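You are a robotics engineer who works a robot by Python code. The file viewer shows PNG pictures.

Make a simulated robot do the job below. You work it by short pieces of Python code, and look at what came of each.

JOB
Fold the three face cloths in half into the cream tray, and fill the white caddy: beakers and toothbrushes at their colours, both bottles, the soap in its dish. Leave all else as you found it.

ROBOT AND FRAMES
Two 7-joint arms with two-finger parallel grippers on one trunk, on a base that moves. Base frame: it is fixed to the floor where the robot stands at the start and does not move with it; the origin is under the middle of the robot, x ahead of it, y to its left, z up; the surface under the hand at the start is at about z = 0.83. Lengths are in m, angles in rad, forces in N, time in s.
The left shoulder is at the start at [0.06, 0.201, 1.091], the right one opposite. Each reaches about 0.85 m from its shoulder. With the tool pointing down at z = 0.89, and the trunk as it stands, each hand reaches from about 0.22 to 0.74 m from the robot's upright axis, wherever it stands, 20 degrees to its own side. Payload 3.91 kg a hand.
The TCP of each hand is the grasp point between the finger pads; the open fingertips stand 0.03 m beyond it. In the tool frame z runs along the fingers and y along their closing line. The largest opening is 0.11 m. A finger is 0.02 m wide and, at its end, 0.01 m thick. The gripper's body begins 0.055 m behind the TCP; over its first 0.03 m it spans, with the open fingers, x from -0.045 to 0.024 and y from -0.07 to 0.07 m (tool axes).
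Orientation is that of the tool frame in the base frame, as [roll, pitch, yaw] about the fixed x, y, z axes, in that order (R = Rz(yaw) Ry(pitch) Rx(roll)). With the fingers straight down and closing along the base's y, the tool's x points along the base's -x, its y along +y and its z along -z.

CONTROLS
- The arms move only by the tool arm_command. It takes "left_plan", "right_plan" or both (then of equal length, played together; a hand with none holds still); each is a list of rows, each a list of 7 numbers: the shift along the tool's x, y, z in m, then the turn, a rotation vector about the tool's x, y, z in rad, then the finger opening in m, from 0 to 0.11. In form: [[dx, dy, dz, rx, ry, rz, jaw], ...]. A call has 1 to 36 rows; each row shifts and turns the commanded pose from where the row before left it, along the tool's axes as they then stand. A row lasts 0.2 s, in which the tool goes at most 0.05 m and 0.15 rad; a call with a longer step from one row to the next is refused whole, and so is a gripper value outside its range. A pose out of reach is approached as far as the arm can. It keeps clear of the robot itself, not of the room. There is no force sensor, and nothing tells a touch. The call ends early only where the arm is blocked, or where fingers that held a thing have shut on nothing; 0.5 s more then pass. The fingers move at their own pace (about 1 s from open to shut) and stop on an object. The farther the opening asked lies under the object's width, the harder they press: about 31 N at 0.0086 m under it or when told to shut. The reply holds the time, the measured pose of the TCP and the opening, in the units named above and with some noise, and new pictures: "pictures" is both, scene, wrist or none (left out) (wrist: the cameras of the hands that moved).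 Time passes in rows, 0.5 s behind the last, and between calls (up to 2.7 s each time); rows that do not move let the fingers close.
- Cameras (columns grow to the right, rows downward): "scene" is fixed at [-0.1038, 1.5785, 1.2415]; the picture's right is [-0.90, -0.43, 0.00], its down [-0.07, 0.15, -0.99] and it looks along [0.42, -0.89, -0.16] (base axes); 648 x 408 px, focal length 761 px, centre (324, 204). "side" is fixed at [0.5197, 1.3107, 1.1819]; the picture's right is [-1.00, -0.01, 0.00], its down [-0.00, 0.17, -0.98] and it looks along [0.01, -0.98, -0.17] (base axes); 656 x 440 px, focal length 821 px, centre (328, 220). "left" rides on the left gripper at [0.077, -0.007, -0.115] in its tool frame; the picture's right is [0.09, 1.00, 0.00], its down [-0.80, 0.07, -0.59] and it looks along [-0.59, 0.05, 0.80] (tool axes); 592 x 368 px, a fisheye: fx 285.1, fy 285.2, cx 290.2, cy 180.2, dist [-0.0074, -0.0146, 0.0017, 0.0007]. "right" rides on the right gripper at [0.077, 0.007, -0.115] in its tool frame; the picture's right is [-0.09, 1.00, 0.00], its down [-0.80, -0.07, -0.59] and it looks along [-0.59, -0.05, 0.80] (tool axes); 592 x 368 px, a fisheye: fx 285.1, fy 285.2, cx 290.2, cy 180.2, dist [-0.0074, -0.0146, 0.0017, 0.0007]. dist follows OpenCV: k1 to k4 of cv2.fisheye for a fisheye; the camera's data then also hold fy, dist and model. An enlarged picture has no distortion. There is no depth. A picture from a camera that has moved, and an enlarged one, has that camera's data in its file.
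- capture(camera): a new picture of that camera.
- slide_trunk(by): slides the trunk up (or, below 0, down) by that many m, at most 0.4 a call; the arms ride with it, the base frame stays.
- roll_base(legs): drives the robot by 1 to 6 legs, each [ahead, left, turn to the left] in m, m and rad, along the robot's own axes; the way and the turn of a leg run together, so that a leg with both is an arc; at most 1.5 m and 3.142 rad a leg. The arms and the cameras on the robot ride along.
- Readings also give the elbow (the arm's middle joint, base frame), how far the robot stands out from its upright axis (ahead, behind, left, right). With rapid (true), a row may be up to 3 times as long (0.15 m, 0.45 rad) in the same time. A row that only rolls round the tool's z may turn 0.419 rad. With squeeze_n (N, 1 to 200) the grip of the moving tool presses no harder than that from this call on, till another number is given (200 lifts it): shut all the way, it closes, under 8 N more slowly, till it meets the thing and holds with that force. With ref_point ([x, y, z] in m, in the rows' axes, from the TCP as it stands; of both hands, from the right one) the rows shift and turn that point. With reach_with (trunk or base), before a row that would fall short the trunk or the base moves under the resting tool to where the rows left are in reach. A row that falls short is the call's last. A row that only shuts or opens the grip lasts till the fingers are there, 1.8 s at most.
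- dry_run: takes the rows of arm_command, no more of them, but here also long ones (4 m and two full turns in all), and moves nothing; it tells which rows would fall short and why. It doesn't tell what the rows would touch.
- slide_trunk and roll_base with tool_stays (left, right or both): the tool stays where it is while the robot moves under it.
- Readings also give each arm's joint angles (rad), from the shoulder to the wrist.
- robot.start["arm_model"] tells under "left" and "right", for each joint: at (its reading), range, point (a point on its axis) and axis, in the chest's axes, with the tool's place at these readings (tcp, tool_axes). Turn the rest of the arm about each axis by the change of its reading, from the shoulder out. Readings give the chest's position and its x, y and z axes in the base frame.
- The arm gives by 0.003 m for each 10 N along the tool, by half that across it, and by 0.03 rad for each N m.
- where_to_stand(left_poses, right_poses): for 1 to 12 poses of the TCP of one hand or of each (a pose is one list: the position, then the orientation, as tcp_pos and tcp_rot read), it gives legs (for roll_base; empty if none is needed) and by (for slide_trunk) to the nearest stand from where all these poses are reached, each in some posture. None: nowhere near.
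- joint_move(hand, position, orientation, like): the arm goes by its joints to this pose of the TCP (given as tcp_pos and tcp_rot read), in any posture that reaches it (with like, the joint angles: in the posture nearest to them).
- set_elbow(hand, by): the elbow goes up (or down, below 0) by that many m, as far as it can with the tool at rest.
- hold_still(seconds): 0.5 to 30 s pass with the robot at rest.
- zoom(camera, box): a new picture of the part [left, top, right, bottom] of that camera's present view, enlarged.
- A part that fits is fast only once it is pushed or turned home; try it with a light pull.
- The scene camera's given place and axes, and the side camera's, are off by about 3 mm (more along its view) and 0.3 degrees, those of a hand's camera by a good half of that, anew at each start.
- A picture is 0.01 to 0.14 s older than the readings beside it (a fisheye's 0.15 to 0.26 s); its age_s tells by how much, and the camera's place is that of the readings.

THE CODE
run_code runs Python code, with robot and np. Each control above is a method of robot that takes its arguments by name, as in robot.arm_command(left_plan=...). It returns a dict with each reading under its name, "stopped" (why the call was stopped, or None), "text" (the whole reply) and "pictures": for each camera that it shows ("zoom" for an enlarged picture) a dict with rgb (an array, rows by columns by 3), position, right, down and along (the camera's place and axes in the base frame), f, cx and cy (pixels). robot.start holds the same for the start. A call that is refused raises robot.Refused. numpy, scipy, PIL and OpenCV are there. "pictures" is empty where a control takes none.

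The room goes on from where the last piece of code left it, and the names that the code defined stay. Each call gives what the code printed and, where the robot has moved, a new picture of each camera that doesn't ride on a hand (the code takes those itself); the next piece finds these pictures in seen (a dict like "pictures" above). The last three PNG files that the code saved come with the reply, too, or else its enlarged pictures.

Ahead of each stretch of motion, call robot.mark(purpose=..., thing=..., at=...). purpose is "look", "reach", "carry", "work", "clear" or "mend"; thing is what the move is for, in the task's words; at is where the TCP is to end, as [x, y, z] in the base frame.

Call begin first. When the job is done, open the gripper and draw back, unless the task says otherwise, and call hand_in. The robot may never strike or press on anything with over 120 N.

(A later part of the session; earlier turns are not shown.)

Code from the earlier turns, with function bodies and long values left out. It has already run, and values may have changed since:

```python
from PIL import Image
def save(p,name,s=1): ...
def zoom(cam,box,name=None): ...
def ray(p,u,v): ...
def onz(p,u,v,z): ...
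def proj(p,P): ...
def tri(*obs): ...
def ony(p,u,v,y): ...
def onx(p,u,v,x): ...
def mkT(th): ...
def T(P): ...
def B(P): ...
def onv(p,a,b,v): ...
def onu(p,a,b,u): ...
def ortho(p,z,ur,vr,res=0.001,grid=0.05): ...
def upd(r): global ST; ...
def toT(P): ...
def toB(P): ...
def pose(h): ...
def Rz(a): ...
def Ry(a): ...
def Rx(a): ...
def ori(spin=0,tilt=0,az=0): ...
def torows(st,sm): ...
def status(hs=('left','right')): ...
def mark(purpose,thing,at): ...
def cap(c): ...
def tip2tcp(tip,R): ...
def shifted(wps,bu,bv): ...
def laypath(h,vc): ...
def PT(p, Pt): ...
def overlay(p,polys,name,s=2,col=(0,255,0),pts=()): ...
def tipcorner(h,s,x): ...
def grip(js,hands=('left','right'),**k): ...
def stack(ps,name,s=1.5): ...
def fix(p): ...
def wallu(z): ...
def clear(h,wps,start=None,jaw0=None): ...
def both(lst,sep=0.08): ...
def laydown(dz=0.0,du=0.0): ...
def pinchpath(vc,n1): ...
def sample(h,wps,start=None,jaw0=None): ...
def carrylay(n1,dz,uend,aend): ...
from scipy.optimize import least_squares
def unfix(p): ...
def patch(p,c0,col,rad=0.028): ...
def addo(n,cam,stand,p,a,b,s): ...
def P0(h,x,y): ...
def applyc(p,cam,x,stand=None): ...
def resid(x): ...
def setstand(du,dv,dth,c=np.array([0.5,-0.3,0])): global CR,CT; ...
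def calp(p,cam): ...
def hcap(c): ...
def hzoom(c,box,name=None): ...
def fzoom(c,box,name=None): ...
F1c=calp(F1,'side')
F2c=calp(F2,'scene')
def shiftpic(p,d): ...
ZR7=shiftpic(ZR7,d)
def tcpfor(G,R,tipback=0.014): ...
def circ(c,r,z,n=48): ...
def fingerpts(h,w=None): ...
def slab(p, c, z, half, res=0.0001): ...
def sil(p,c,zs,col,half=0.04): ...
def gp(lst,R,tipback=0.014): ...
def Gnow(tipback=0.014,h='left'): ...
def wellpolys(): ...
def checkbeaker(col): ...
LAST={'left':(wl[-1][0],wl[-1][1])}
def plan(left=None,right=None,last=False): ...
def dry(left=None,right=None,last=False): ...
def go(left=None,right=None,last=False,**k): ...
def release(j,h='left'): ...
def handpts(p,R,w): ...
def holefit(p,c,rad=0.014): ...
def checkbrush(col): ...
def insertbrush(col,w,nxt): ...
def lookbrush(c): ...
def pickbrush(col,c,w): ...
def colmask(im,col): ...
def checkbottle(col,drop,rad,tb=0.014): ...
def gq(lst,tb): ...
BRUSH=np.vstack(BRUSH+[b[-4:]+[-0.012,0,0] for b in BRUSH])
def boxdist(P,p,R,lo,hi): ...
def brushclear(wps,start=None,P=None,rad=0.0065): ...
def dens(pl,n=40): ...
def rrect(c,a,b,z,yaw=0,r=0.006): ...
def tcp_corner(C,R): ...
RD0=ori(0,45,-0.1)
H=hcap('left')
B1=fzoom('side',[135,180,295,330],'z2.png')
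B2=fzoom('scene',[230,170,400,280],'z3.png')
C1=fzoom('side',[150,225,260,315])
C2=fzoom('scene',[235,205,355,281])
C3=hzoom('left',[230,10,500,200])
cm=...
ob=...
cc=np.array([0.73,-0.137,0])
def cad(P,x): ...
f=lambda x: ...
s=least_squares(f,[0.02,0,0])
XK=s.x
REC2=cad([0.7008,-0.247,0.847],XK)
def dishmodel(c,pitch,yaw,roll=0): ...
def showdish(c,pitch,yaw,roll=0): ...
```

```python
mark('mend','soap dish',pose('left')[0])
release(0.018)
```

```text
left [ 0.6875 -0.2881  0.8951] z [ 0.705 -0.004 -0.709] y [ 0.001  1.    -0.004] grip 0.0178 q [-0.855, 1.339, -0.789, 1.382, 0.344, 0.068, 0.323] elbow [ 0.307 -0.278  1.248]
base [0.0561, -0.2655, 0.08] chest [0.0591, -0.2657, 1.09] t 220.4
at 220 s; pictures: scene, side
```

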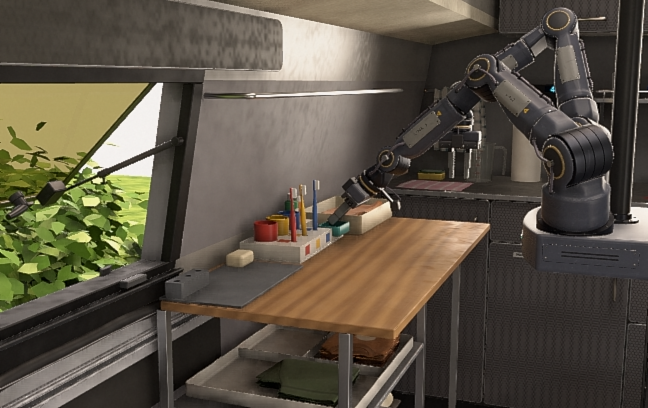

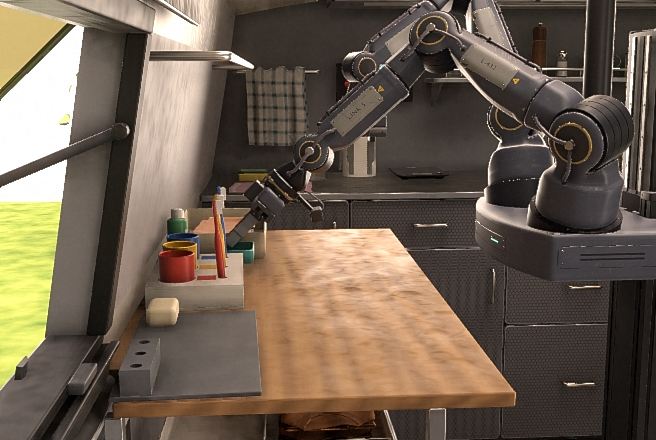

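```python
C1=fzoom('side',[180,215,290,289]);C2=fzoom('scene',[280,200,388,268]);C3=hzoom('left',[230,10,500,200])
def showdish(c,pitch,yaw,roll=0):
    pol=dishmodel(np.array(c),pitch,yaw,roll)[:2]+[rrect(REC2,0.0635,0.089,0.847,np.degrees(XK[2]),0.0005)]+fingerpts('left')
    overlay(C1,pol,'z1.png',2);overlay(C2,pol,'z2.png',2);overlay(C3,pol,'z3.png',2)
showdish([0.6865,-0.249,0.847],0,0)
```

```text
at 220 s; pictures: z1.png, z2.png, z3.png
```

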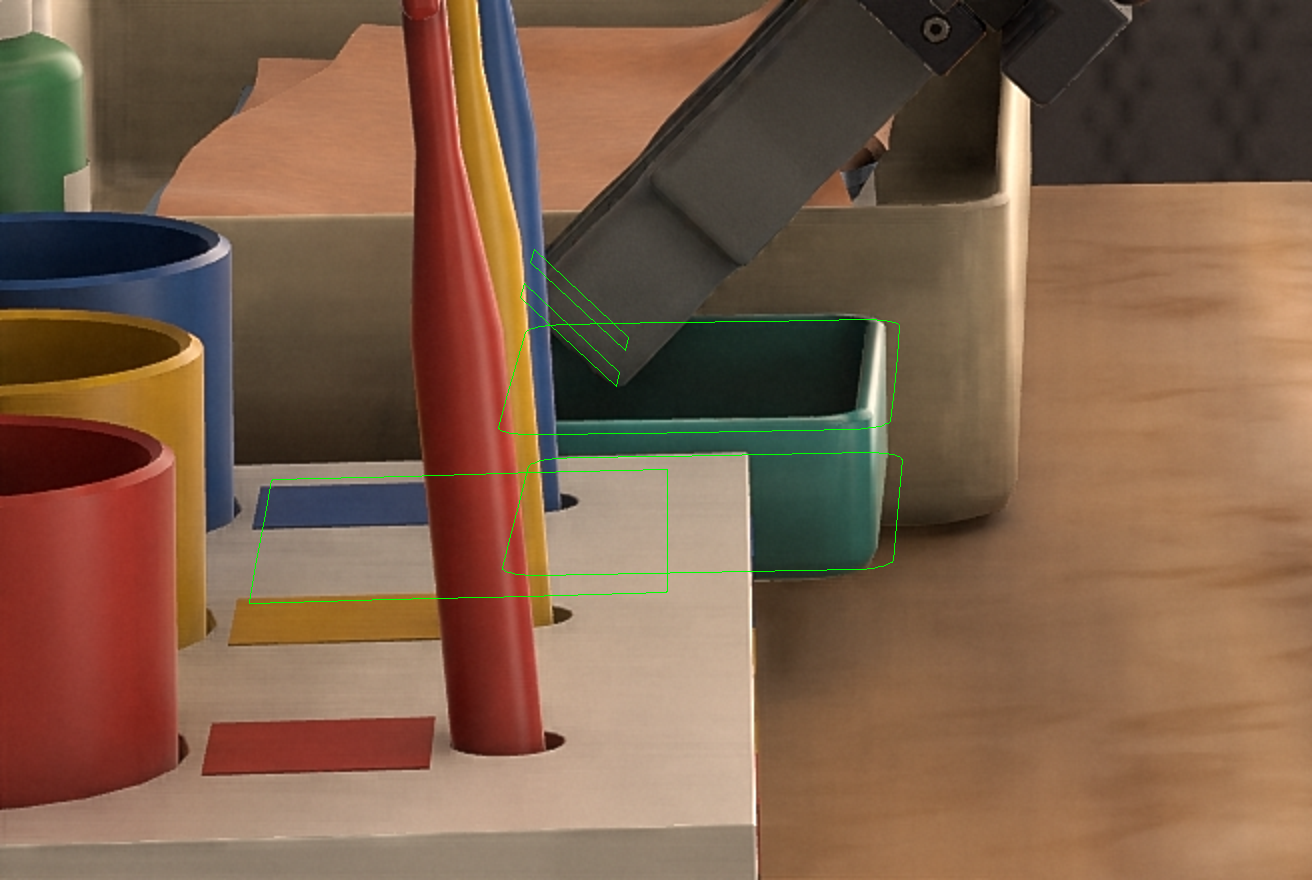

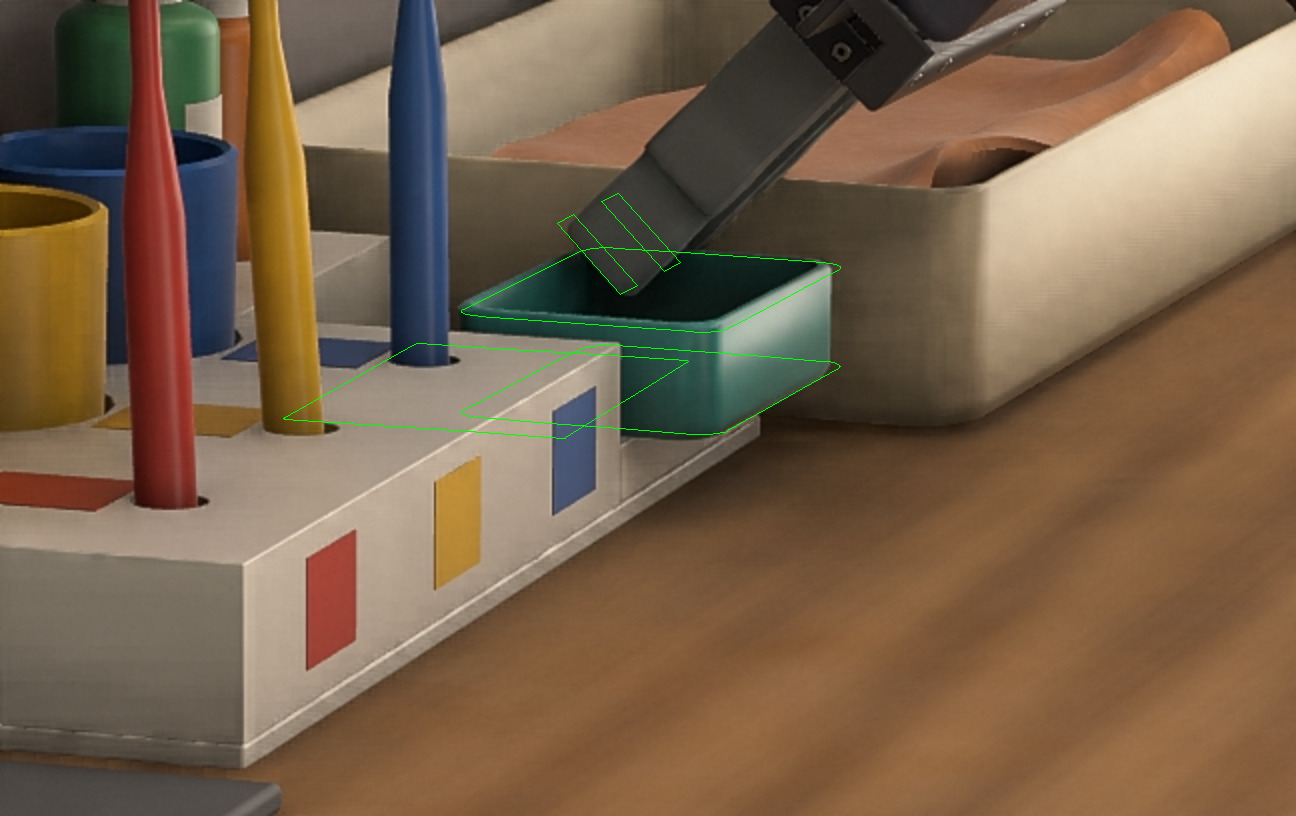

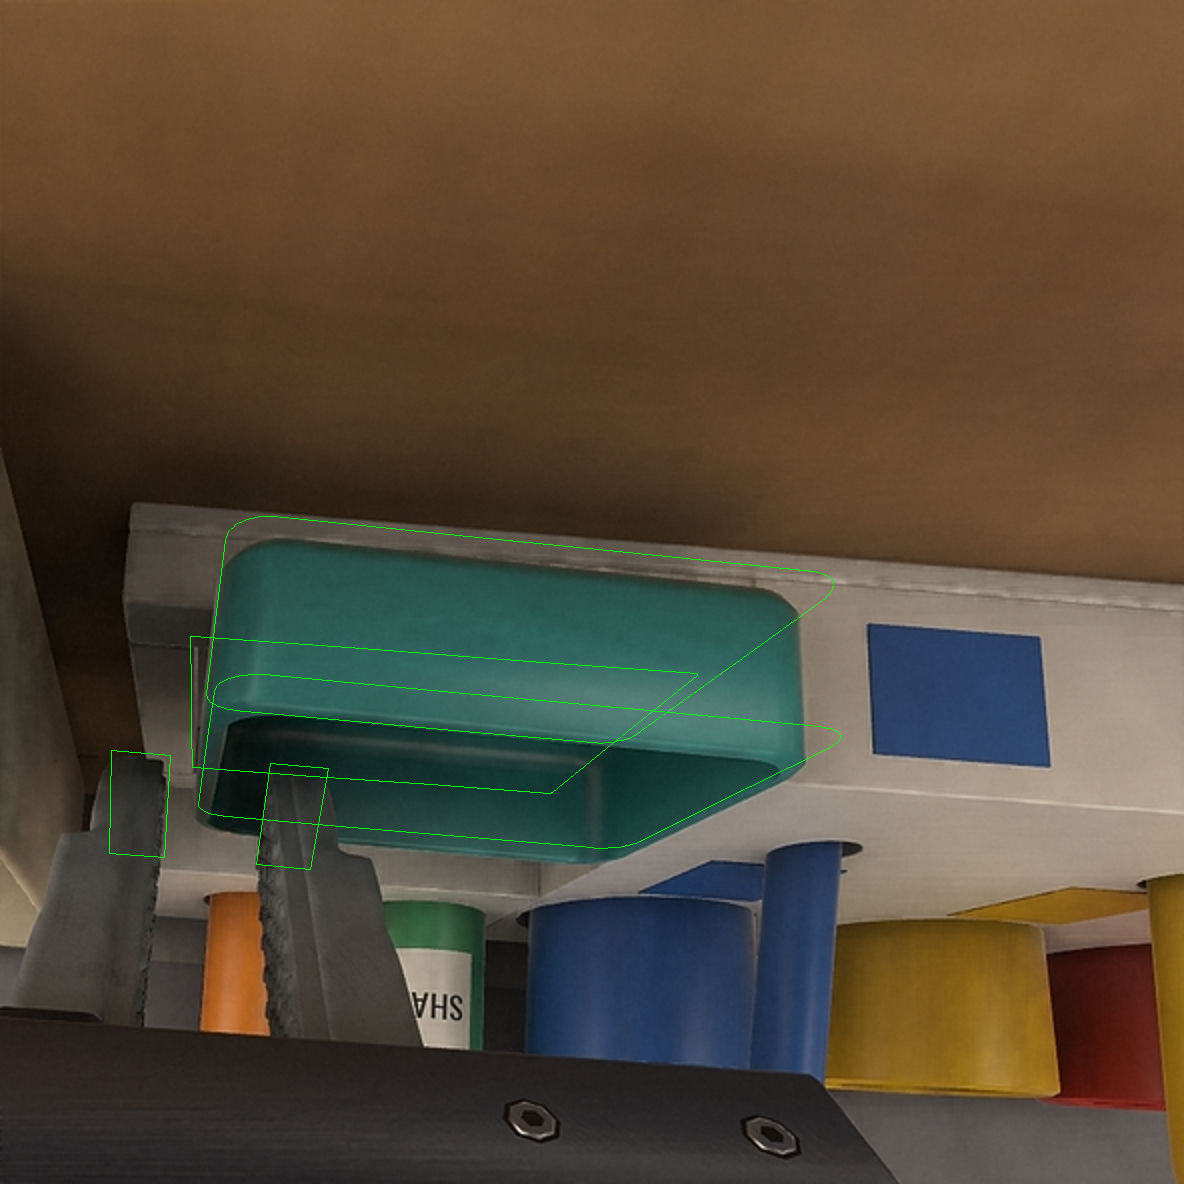

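```python
g=tcp_corner([0.6895,-0.2895,0.8612],RD0)
mark('mend','soap dish',g)
r=go([(g,RD0,0.018,3)])
r=grip([0.0],('left',),squeeze_n=25)
```

```text
left [ 0.6757 -0.2893  0.8901] z [ 0.71   0.001 -0.705] y [-0.     1.     0.001] grip 0.0178 q [-0.885, 1.344, -0.792, 1.431, 0.353, 0.031, 0.332] elbow [ 0.301 -0.285  1.249]
base [0.0561, -0.2655, 0.08] chest [0.0591, -0.2658, 1.09] t 221.5
left [ 0.6754 -0.2896  0.8899] z [ 0.707  0.002 -0.707] y [0.001 1.    0.004] grip 0.0018 q [-0.885, 1.346, -0.794, 1.429, 0.353, 0.035, 0.332] elbow [ 0.301 -0.286  1.249]
base [0.0561, -0.2655, 0.08] chest [0.0591, -0.2658, 1.09] t 222.9
at 223 s; pictures: scene, side
```

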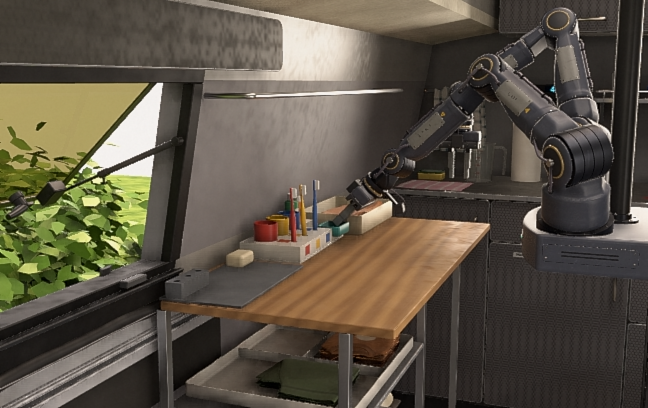

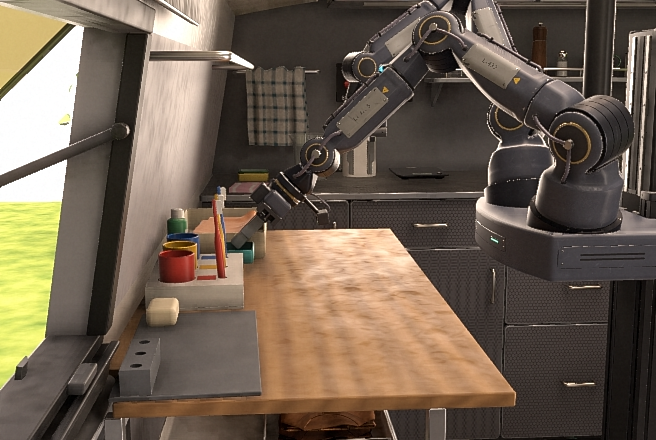

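```python
C1=fzoom('side',[180,215,290,289]);C2=fzoom('scene',[280,200,388,268]);C3=hzoom('left',[230,10,500,200])
def dishmodel(c,pitch,yaw,roll=0):
    M=Rz(yaw)@Ry(pitch)@Rx(roll)
    return [rrect([0,0],0.060,0.085,z,0)@M.T+c for z in(0.003,0.026)]
showdish([0.6885,-0.2488,0.847],0,0)
# the recess as it was measured from above, before the push
Image.fromarray(ortho(ZR7,0.847,(0.65,0.75),(-0.31,-0.19),0.000125,0.005)[0]).save('o.png')
overlay(C1,dishmodel(np.array([0.6885,-0.2488,0.847]),0,0)+fingerpts('left'),'z1.png',2)
overlay(C3,dishmodel(np.array([0.6885,-0.2488,0.847]),0,0)+[rrect(REC2,0.0635,0.089,0.847,2.4,0.0005)],'z3.png',2)
```

```text
at 223 s; pictures: o.png, z1.png, z3.png
```

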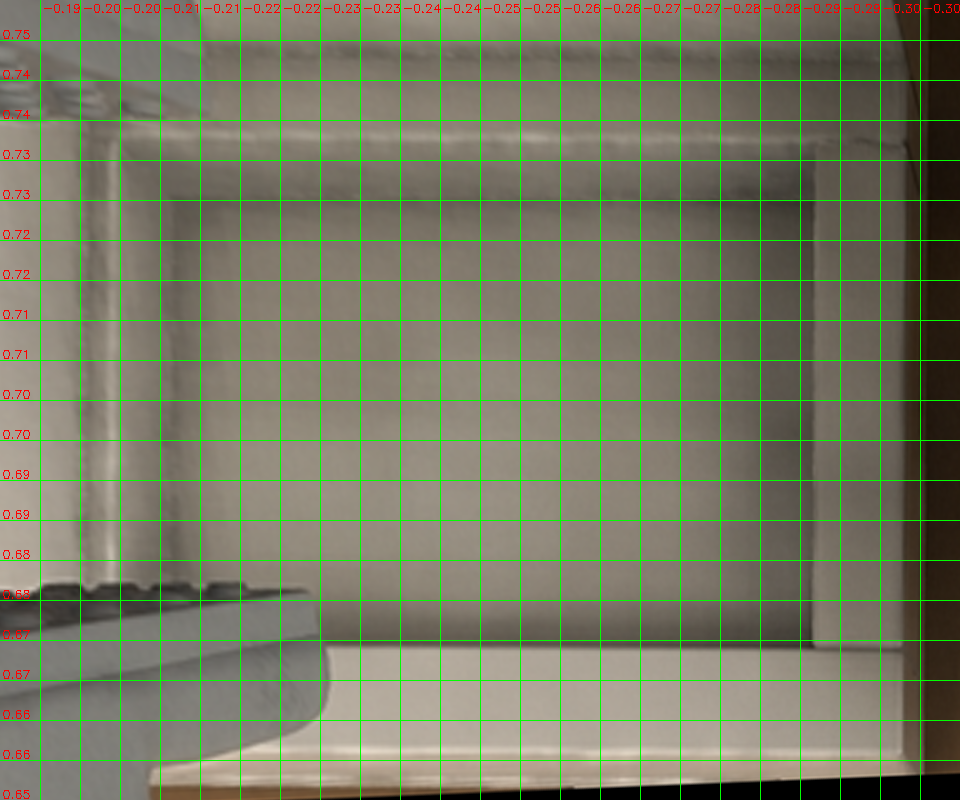

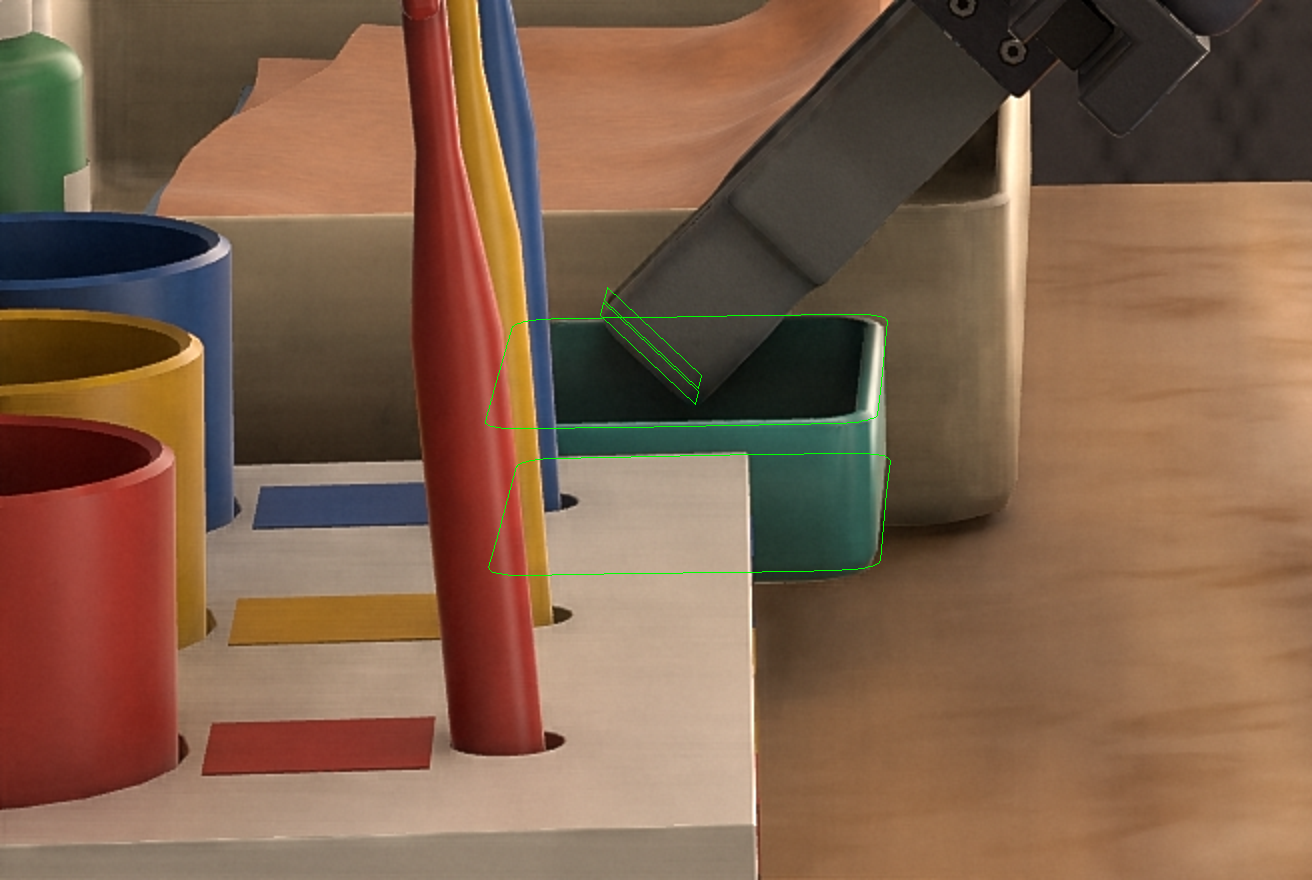

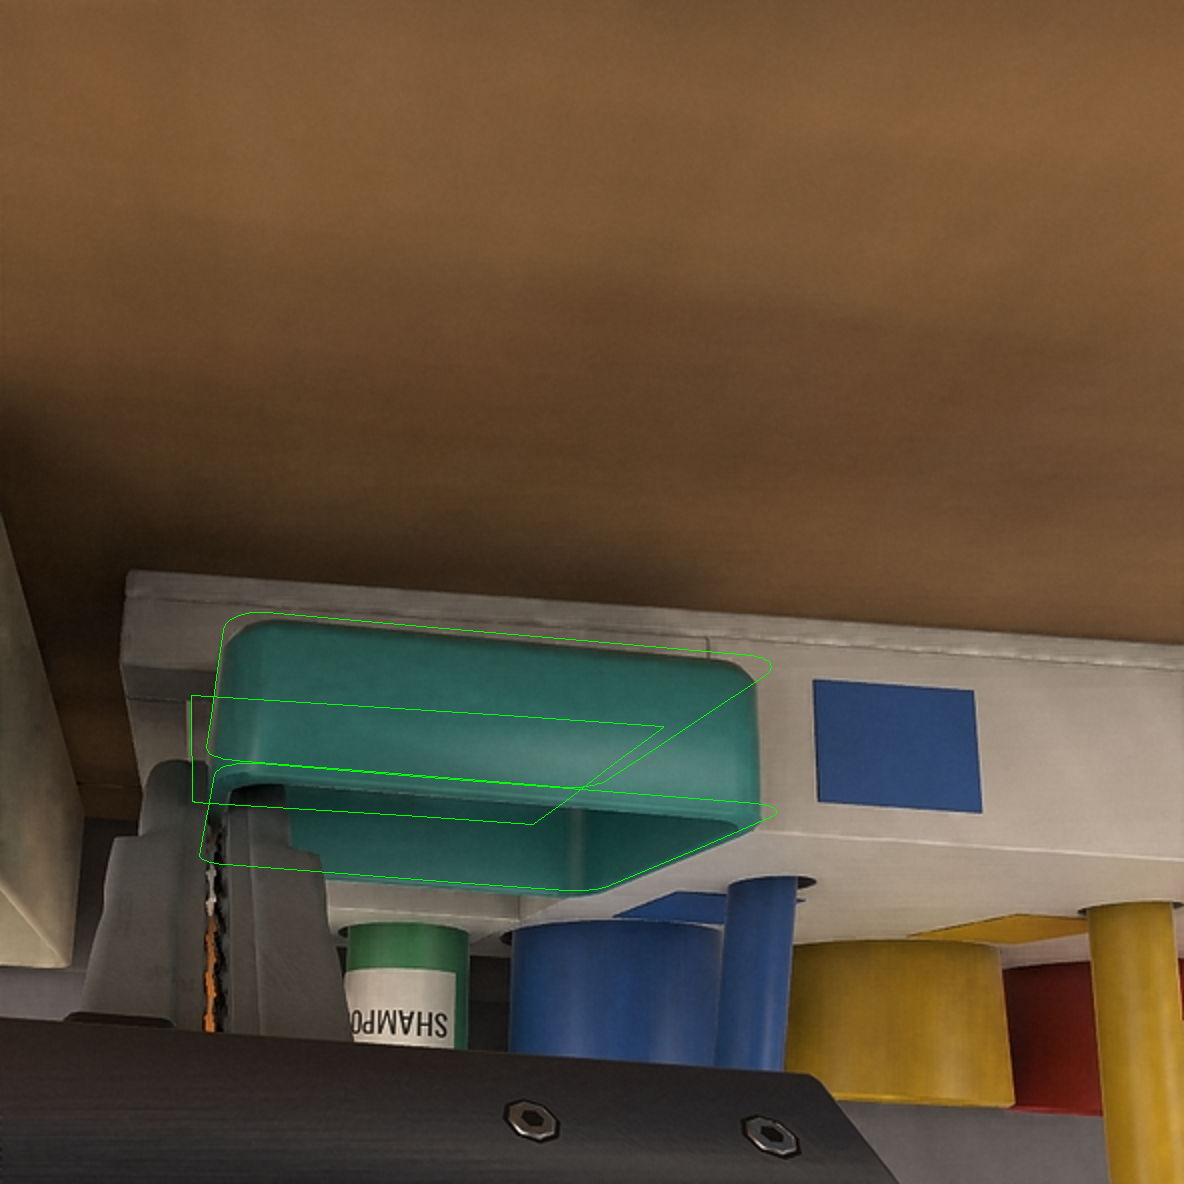

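```python
RD2=ori(0,45,2.4)
g0=pose('left')[0]
wl=[(g0+[0.001,-0.002,0.0055],ori(0,45,1),0,2),([0.695,-0.2935,0.8958],RD2,0,3),([0.7128,-0.2921,0.8945],RD2,0,3)]
brushclear(wl,P=cad(BRUSH,XK))
mark('carry','soap dish',wl[-1][0]);r=go(wl)
```

```text
brush clearance 0.049 at row 7; last 0.049
left [ 0.7135 -0.2914  0.8939] z [ 0.703  0.033 -0.711] y [-0.045  0.999  0.001] grip 0.0018 q [-0.841, 1.419, -0.862, 1.241, 0.379, 0.175, 0.38] elbow [ 0.314 -0.289  1.223]
base [0.0561, -0.2655, 0.08] chest [0.0593, -0.2657, 1.09] t 224.9
at 225 s; pictures: scene, side
```

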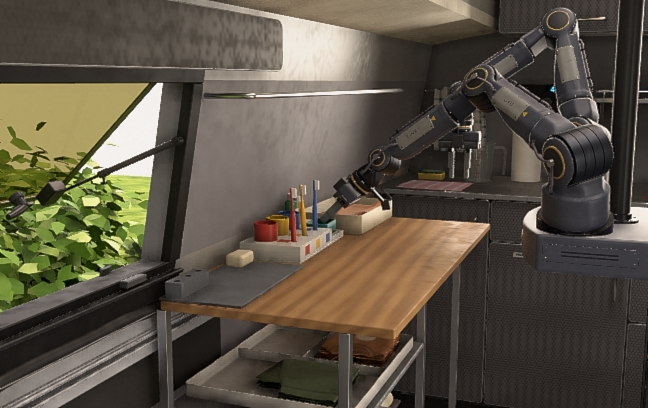

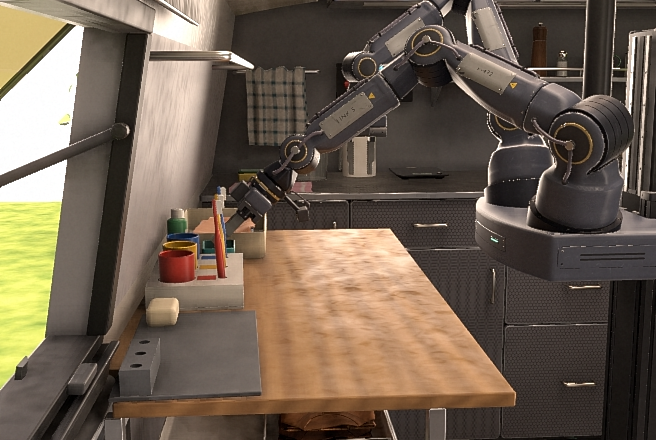

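```python
p,R=pose('left');REC2=cad([0.7007,-0.2482,0.847],XK)
dc=np.array([p[0]+0.0118,p[1]+0.041,p[2]-0.0429]);print(dc,REC2)
C1=fzoom('side',[170,215,280,289]);C2=fzoom('scene',[275,200,383,268]);C3=hzoom('left',[250,20,430,150])
def dishmodel(c,pitch,yaw,roll=0):
    M=Rz(yaw)@Ry(pitch)@Rx(roll)
    return [rrect([0,0],0.060,0.084,z,0)@M.T+c for z in(0.003,0.026)]
pol=dishmodel(dc,0,2.4)+[rrect(REC2,0.0635,0.0872,0.847,2.4,0.0005)]
overlay(C1,pol+fingerpts('left'),'z1.png',2);overlay(C2,pol,'z2.png',2);overlay(C3,pol,'z3.png',2)
```

```text
[ 0.7253 -0.2504  0.851 ] [ 0.7246 -0.2507  0.847 ]
at 225 s; pictures: z1.png, z2.png, z3.png
```

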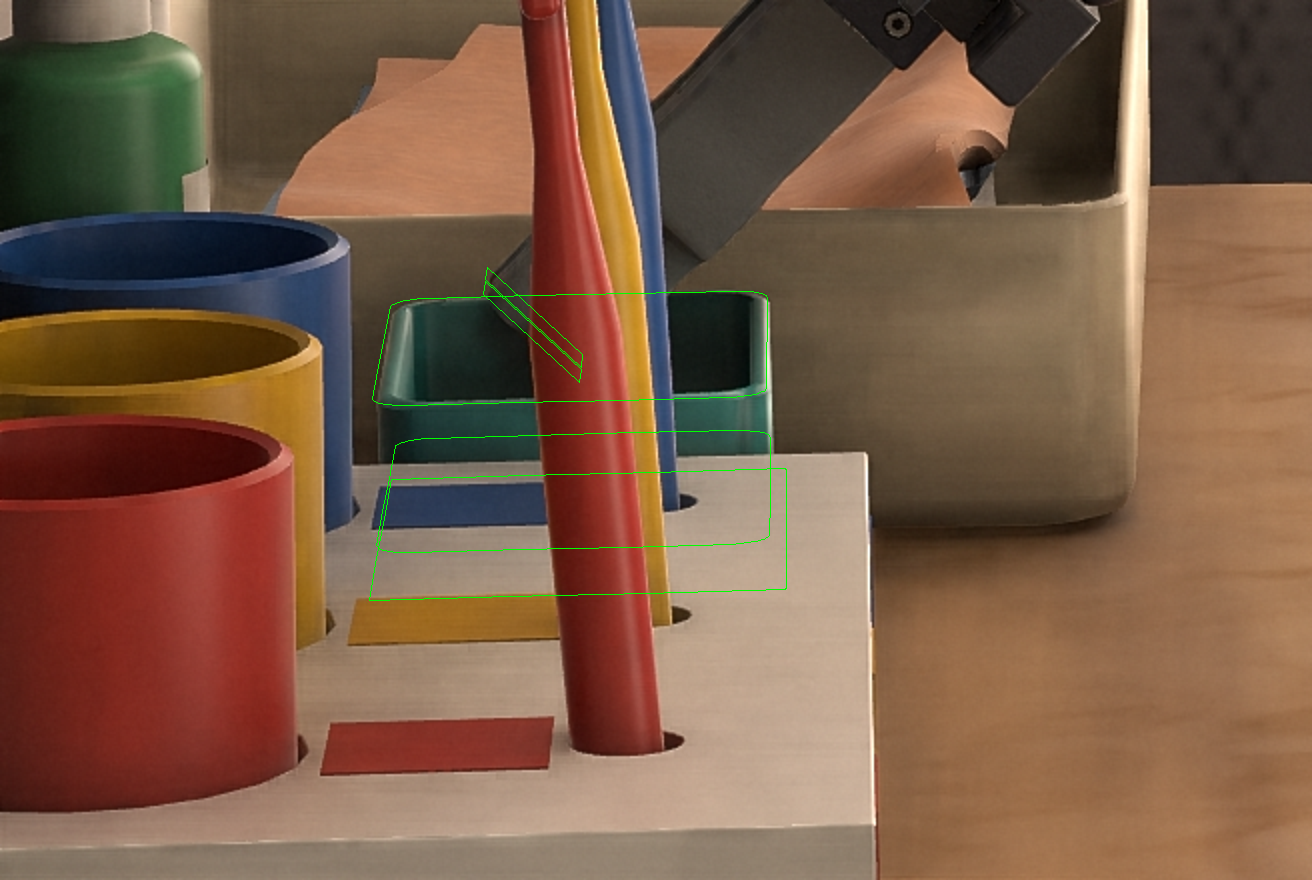

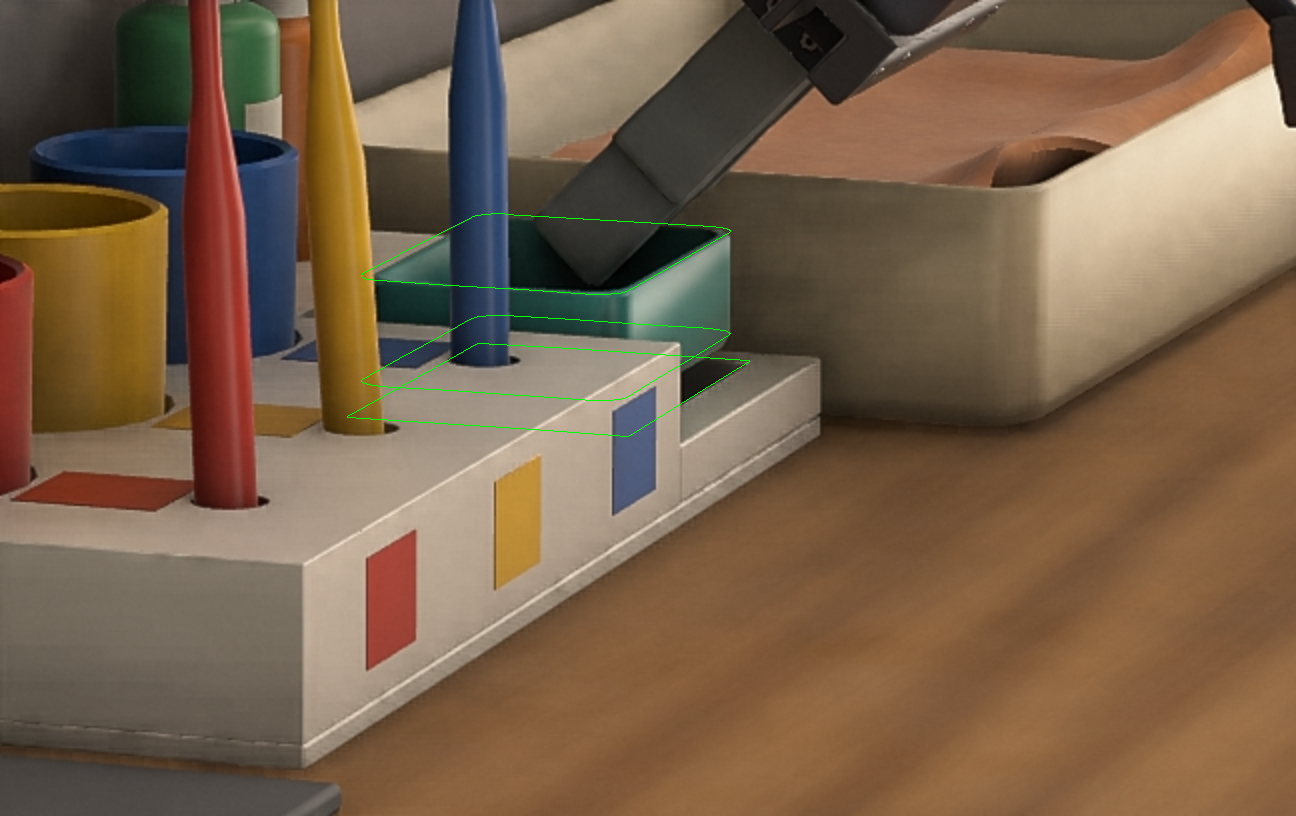

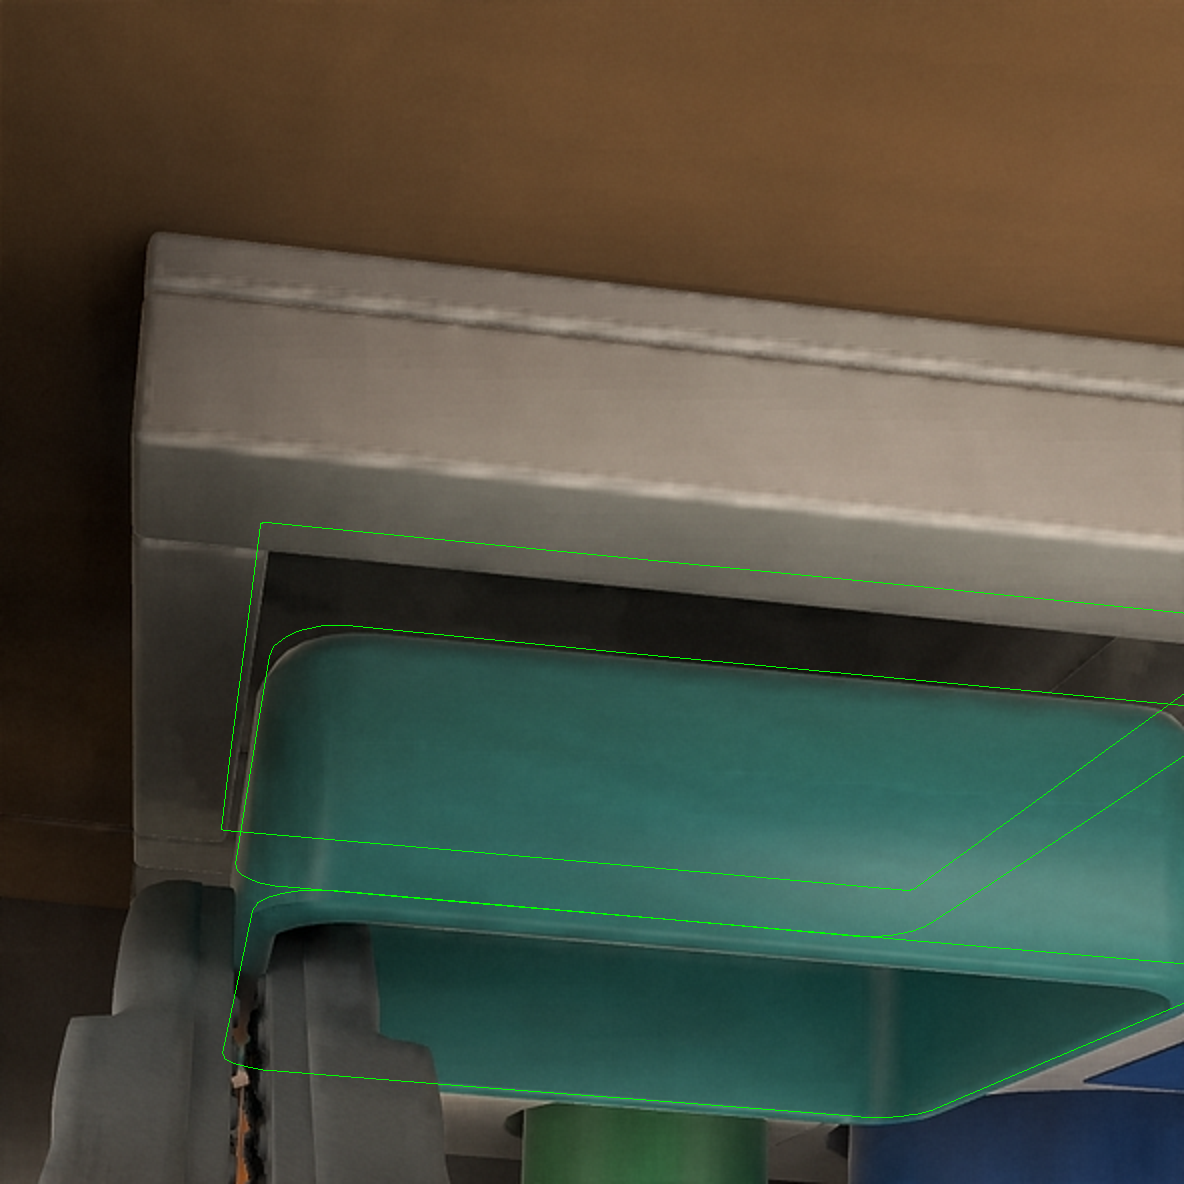

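```python
status()
print(XK, REC2)
```

```text
left [ 0.7135 -0.2914  0.8939] z [ 0.703  0.033 -0.711] y [-0.045  0.999  0.001] grip 0.0018 q [-0.841, 1.419, -0.862, 1.241, 0.379, 0.175, 0.38] elbow [ 0.314 -0.289  1.223]
right [ 0.4249 -0.5567  0.9997] z [ 0.  0. -1.] y [-1.    -0.007 -0.   ] grip 0.0304 q [0.496, 0.276, 0.447, 1.976, -0.576, 0.974, -1.293] elbow [ 0.174 -0.627  1.381]
base [0.0561, -0.2655, 0.08] chest [0.0593, -0.2657, 1.09] t 224.9
[ 0.0192 -0.0014  0.042 ] [ 0.7246 -0.2507  0.847 ]
at 225 s; pictures: none, as the robot has not moved
```

```python
ph=hcap('left');save(ph,'a.png',2)
ps=fzoom('side',[170,215,280,289]);save(ps,'b.png',1.3)
pc=fzoom('scene',[275,200,383,268]);save(pc,'c.png',1.3)
print(LAST['left'])
```

```text
(array([ 0.7128, -0.2921,  0.8945]), array([[-0.7065, -0.0419,  0.7065],
       [-0.0296,  0.9991,  0.0296],
       [-0.7071,  0.    , -0.7071]]))
at 225 s; pictures: a.png, b.png, c.png
```

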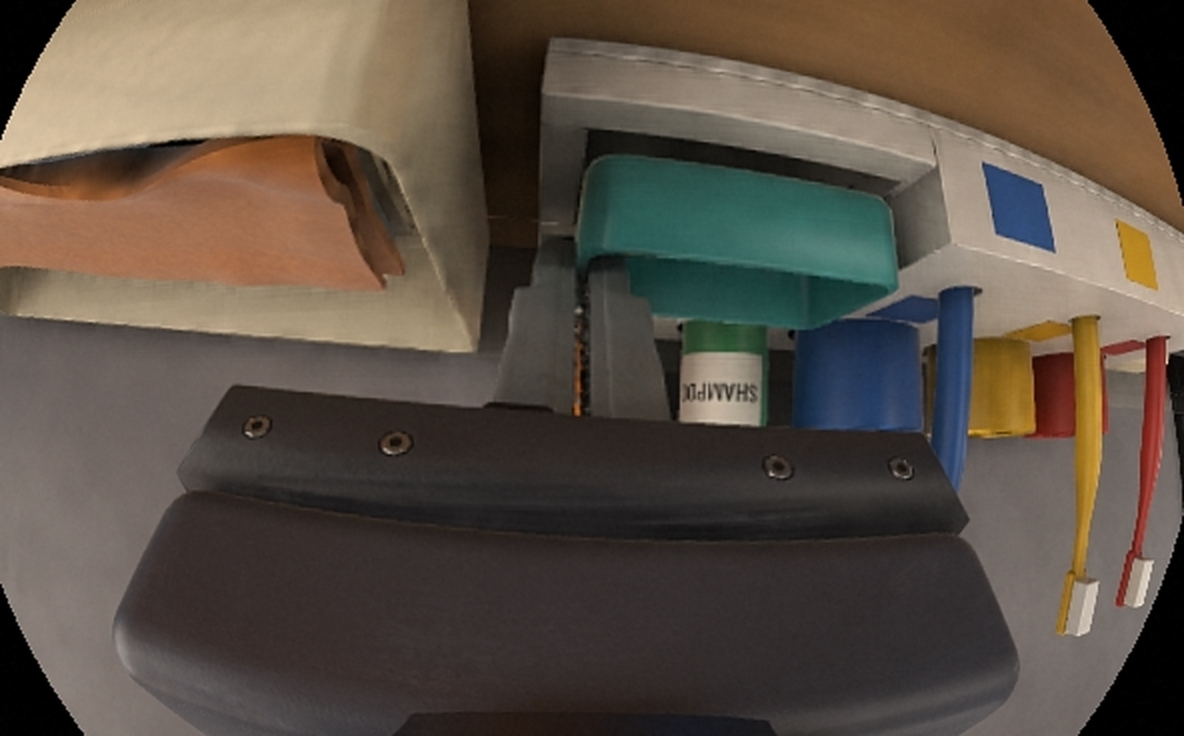

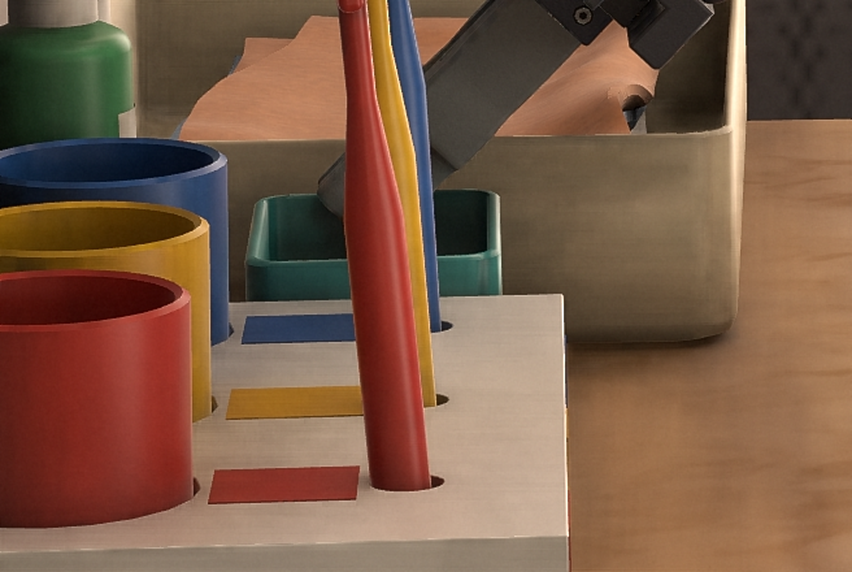

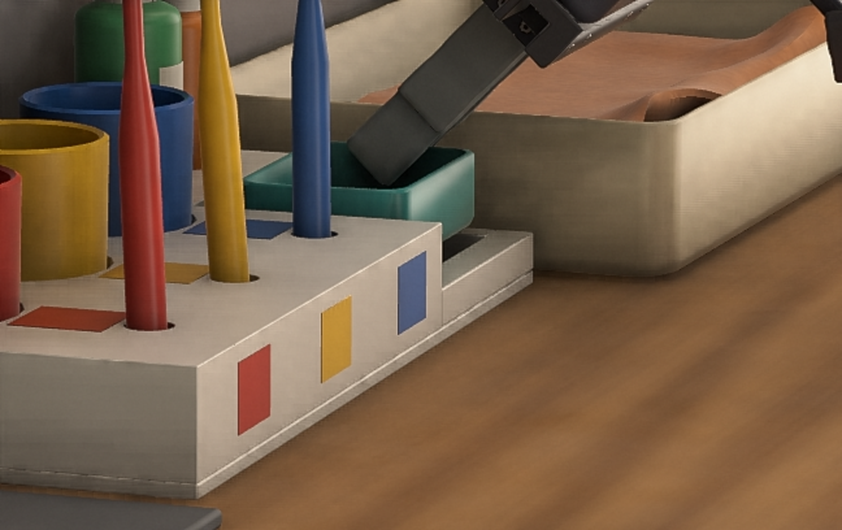

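```python
p0,R0=LAST['left']
tgt=p0+[-0.0003,0.0004,-0.0150]
mark('carry','soap dish',tgt)
wl=[(p0+[-0.0003,0.0004,-0.002],R0,0.0,1),(tgt,R0,0.0,4)]
r=go(left=wl,last=True)
```

```text
left [ 0.7132 -0.2912  0.8791] z [ 0.704  0.031 -0.71 ] y [-0.044  0.999 -0.   ] grip 0.0018 q [-0.831, 1.449, -0.855, 1.236, 0.384, 0.15, 0.387] elbow [ 0.318 -0.29   1.214]
base [0.0561, -0.2655, 0.08] chest [0.0592, -0.2658, 1.09] t 226.1
at 226 s; pictures: scene, side
```

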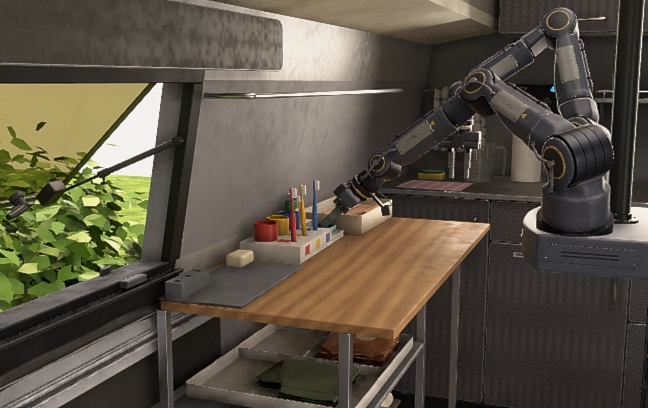

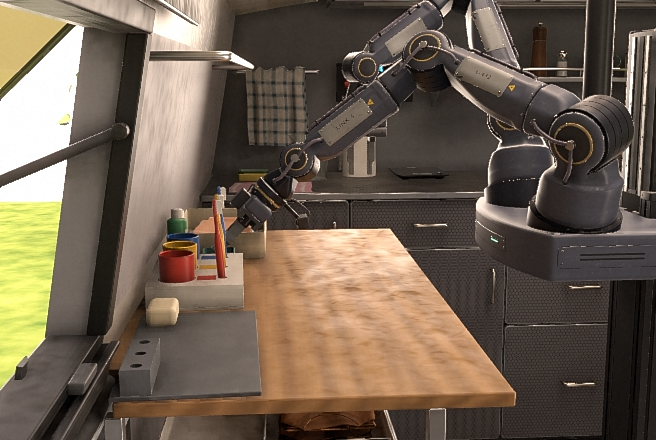

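```python
ph=hcap('left');save(ph,'a.png',2)
ps=fzoom('side',[170,215,280,289]);
pc=fzoom('scene',[275,200,383,268])
dm=dishmodel(np.array([0.7246,-0.2507,0.8355]),0,2.4)
overlay(ps,dm,'b.png',1.3);overlay(pc,dm,'c.png',1.3)
status(['left'])
```

```text
left [ 0.7132 -0.2912  0.8791] z [ 0.704  0.031 -0.71 ] y [-0.044  0.999 -0.   ] grip 0.0018 q [-0.831, 1.449, -0.855, 1.236, 0.384, 0.15, 0.387] elbow [ 0.318 -0.29   1.214]
base [0.0561, -0.2655, 0.08] chest [0.0592, -0.2658, 1.09] t 226.1
at 226 s; pictures: a.png, b.png, c.png
```

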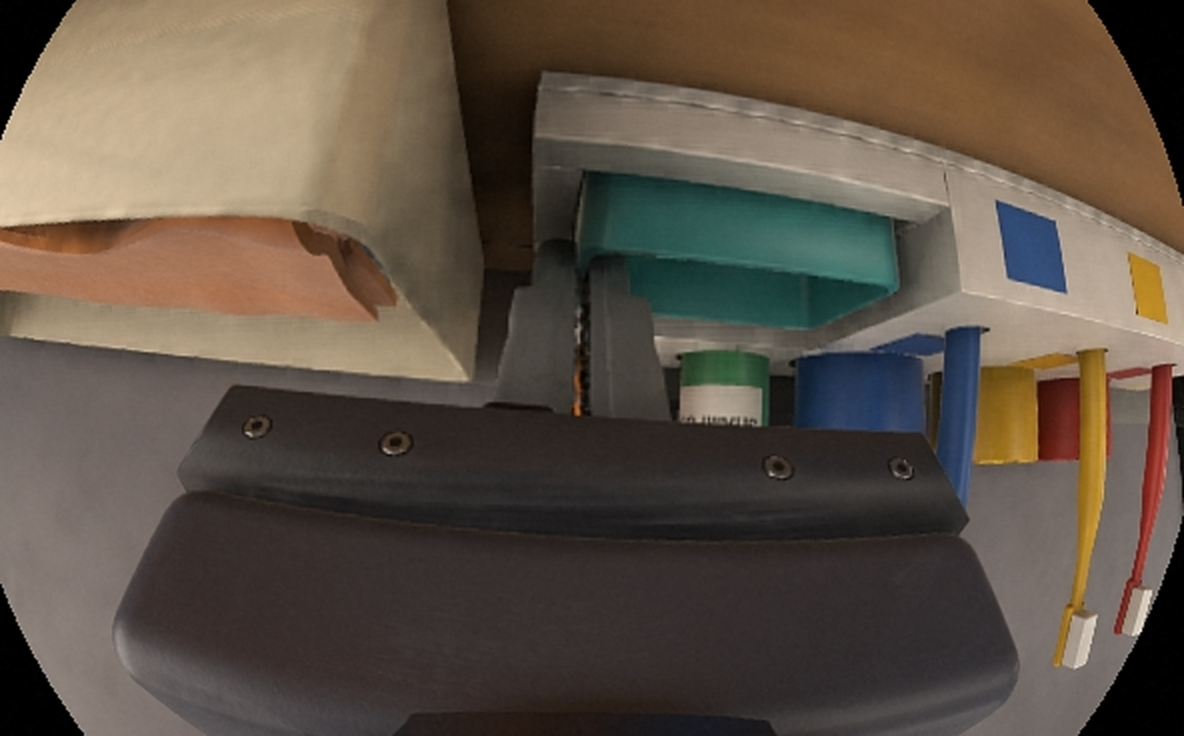

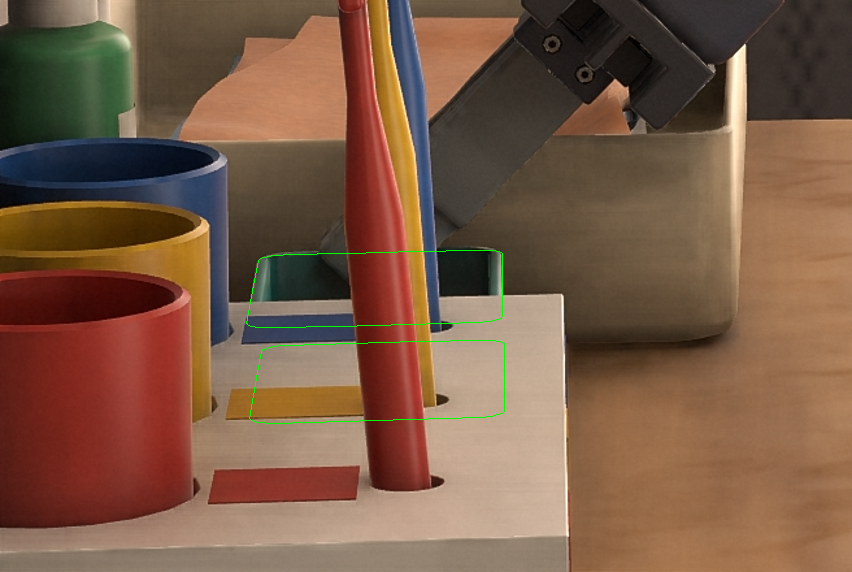

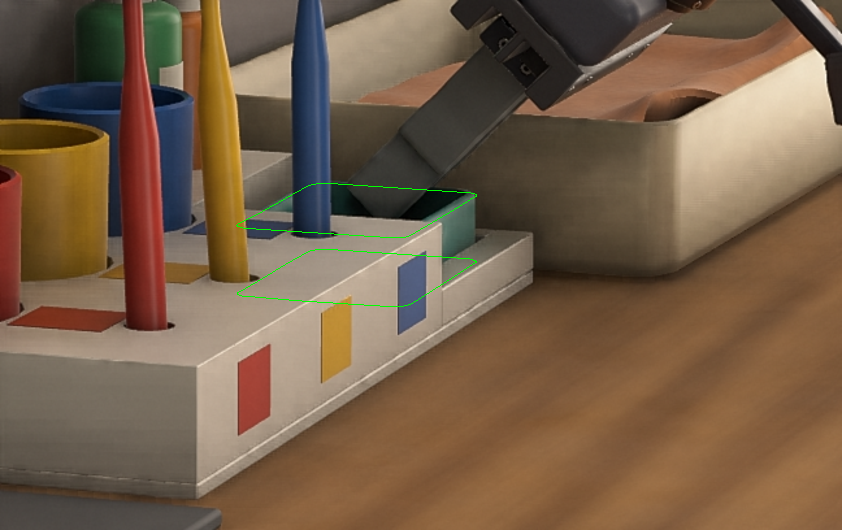

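```python
SOAP=np.array([0.7833,0.099,0.8625])
RS=ori(0,45,1.5)
TS=tcp_corner([SOAP[0],SOAP[1],SOAP[2]-0.012],RS);print(TS)
HS=TS-0.045*RS[:,2]
p0,R0=LAST['left']
wl=[(p0-0.055*R0[:,2],R0,0.017,2),
    (np.array([0.640,-0.275,0.940]),R0,0.03,1),
    (np.array([0.622,-0.240,0.948]),R0,0.045,1),
    (np.array([0.618,-0.020,0.952]),RS,0.082,6),
    (np.array([0.632,0.045,0.952]),RS,0.082,2),
    (np.array([0.675,0.090,0.948]),RS,0.082,2),
    (HS,RS,0.082,3)]
print(HS)
clear('left',wl);brushclear(wl,P=cad(BRUSH,XK))
print(dry(left=wl,last=True))
```

```text
[0.7695 0.0986 0.8791]
[0.7377 0.0978 0.911 ]
left wall clearance 0.068 (row 16), rail 0.112 (row 15)
brush clearance 0.035 at row 11; last 0.052
every row is in reach
True
at 226 s; pictures: scene, side
```

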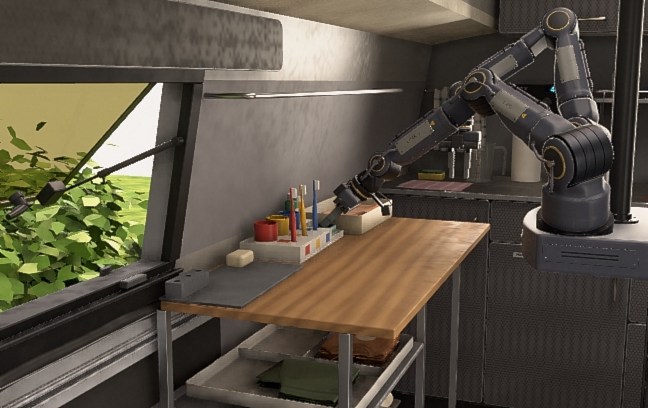

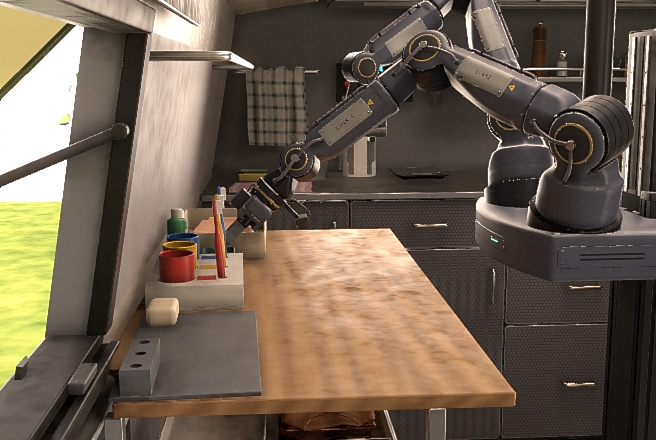

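```python
mark('clear','soap dish',wl[0][0])
release(0.017)
go(left=wl[:1],last=True)
mark('reach','soap',TS)
r=go(left=wl[1:],last=True)
```

```text
left [ 0.7127 -0.2916  0.8792] z [ 0.703  0.033 -0.711] y [-0.045  0.999  0.001] grip 0.0166 q [-0.831, 1.449, -0.855, 1.236, 0.384, 0.152, 0.387] elbow [ 0.317 -0.291  1.214]
base [0.0561, -0.2655, 0.08] chest [0.0591, -0.2658, 1.09] t 226.9
left [ 0.6736 -0.2932  0.9184] z [ 0.704  0.032 -0.71 ] y [-0.044  0.999  0.001] grip 0.0166 q [-0.949, 1.326, -0.864, 1.424, 0.374, 0.127, 0.379] elbow [ 0.283 -0.294  1.258]
base [0.0561, -0.2655, 0.08] chest [0.0589, -0.2658, 1.09] t 227.8
left [0.7372 0.0975 0.9101] z [ 0.706  0.019 -0.708] y [-0.026  1.     0.001] grip 0.0819 q [0.353, 0.93, 0.061, 1.246, -0.464, 0.127, -0.03] elbow [0.344 0.085 1.248]
base [0.0561, -0.2655, 0.08] chest [0.0591, -0.2643, 1.09] t 231.8
at 232 s; pictures: scene, side
```

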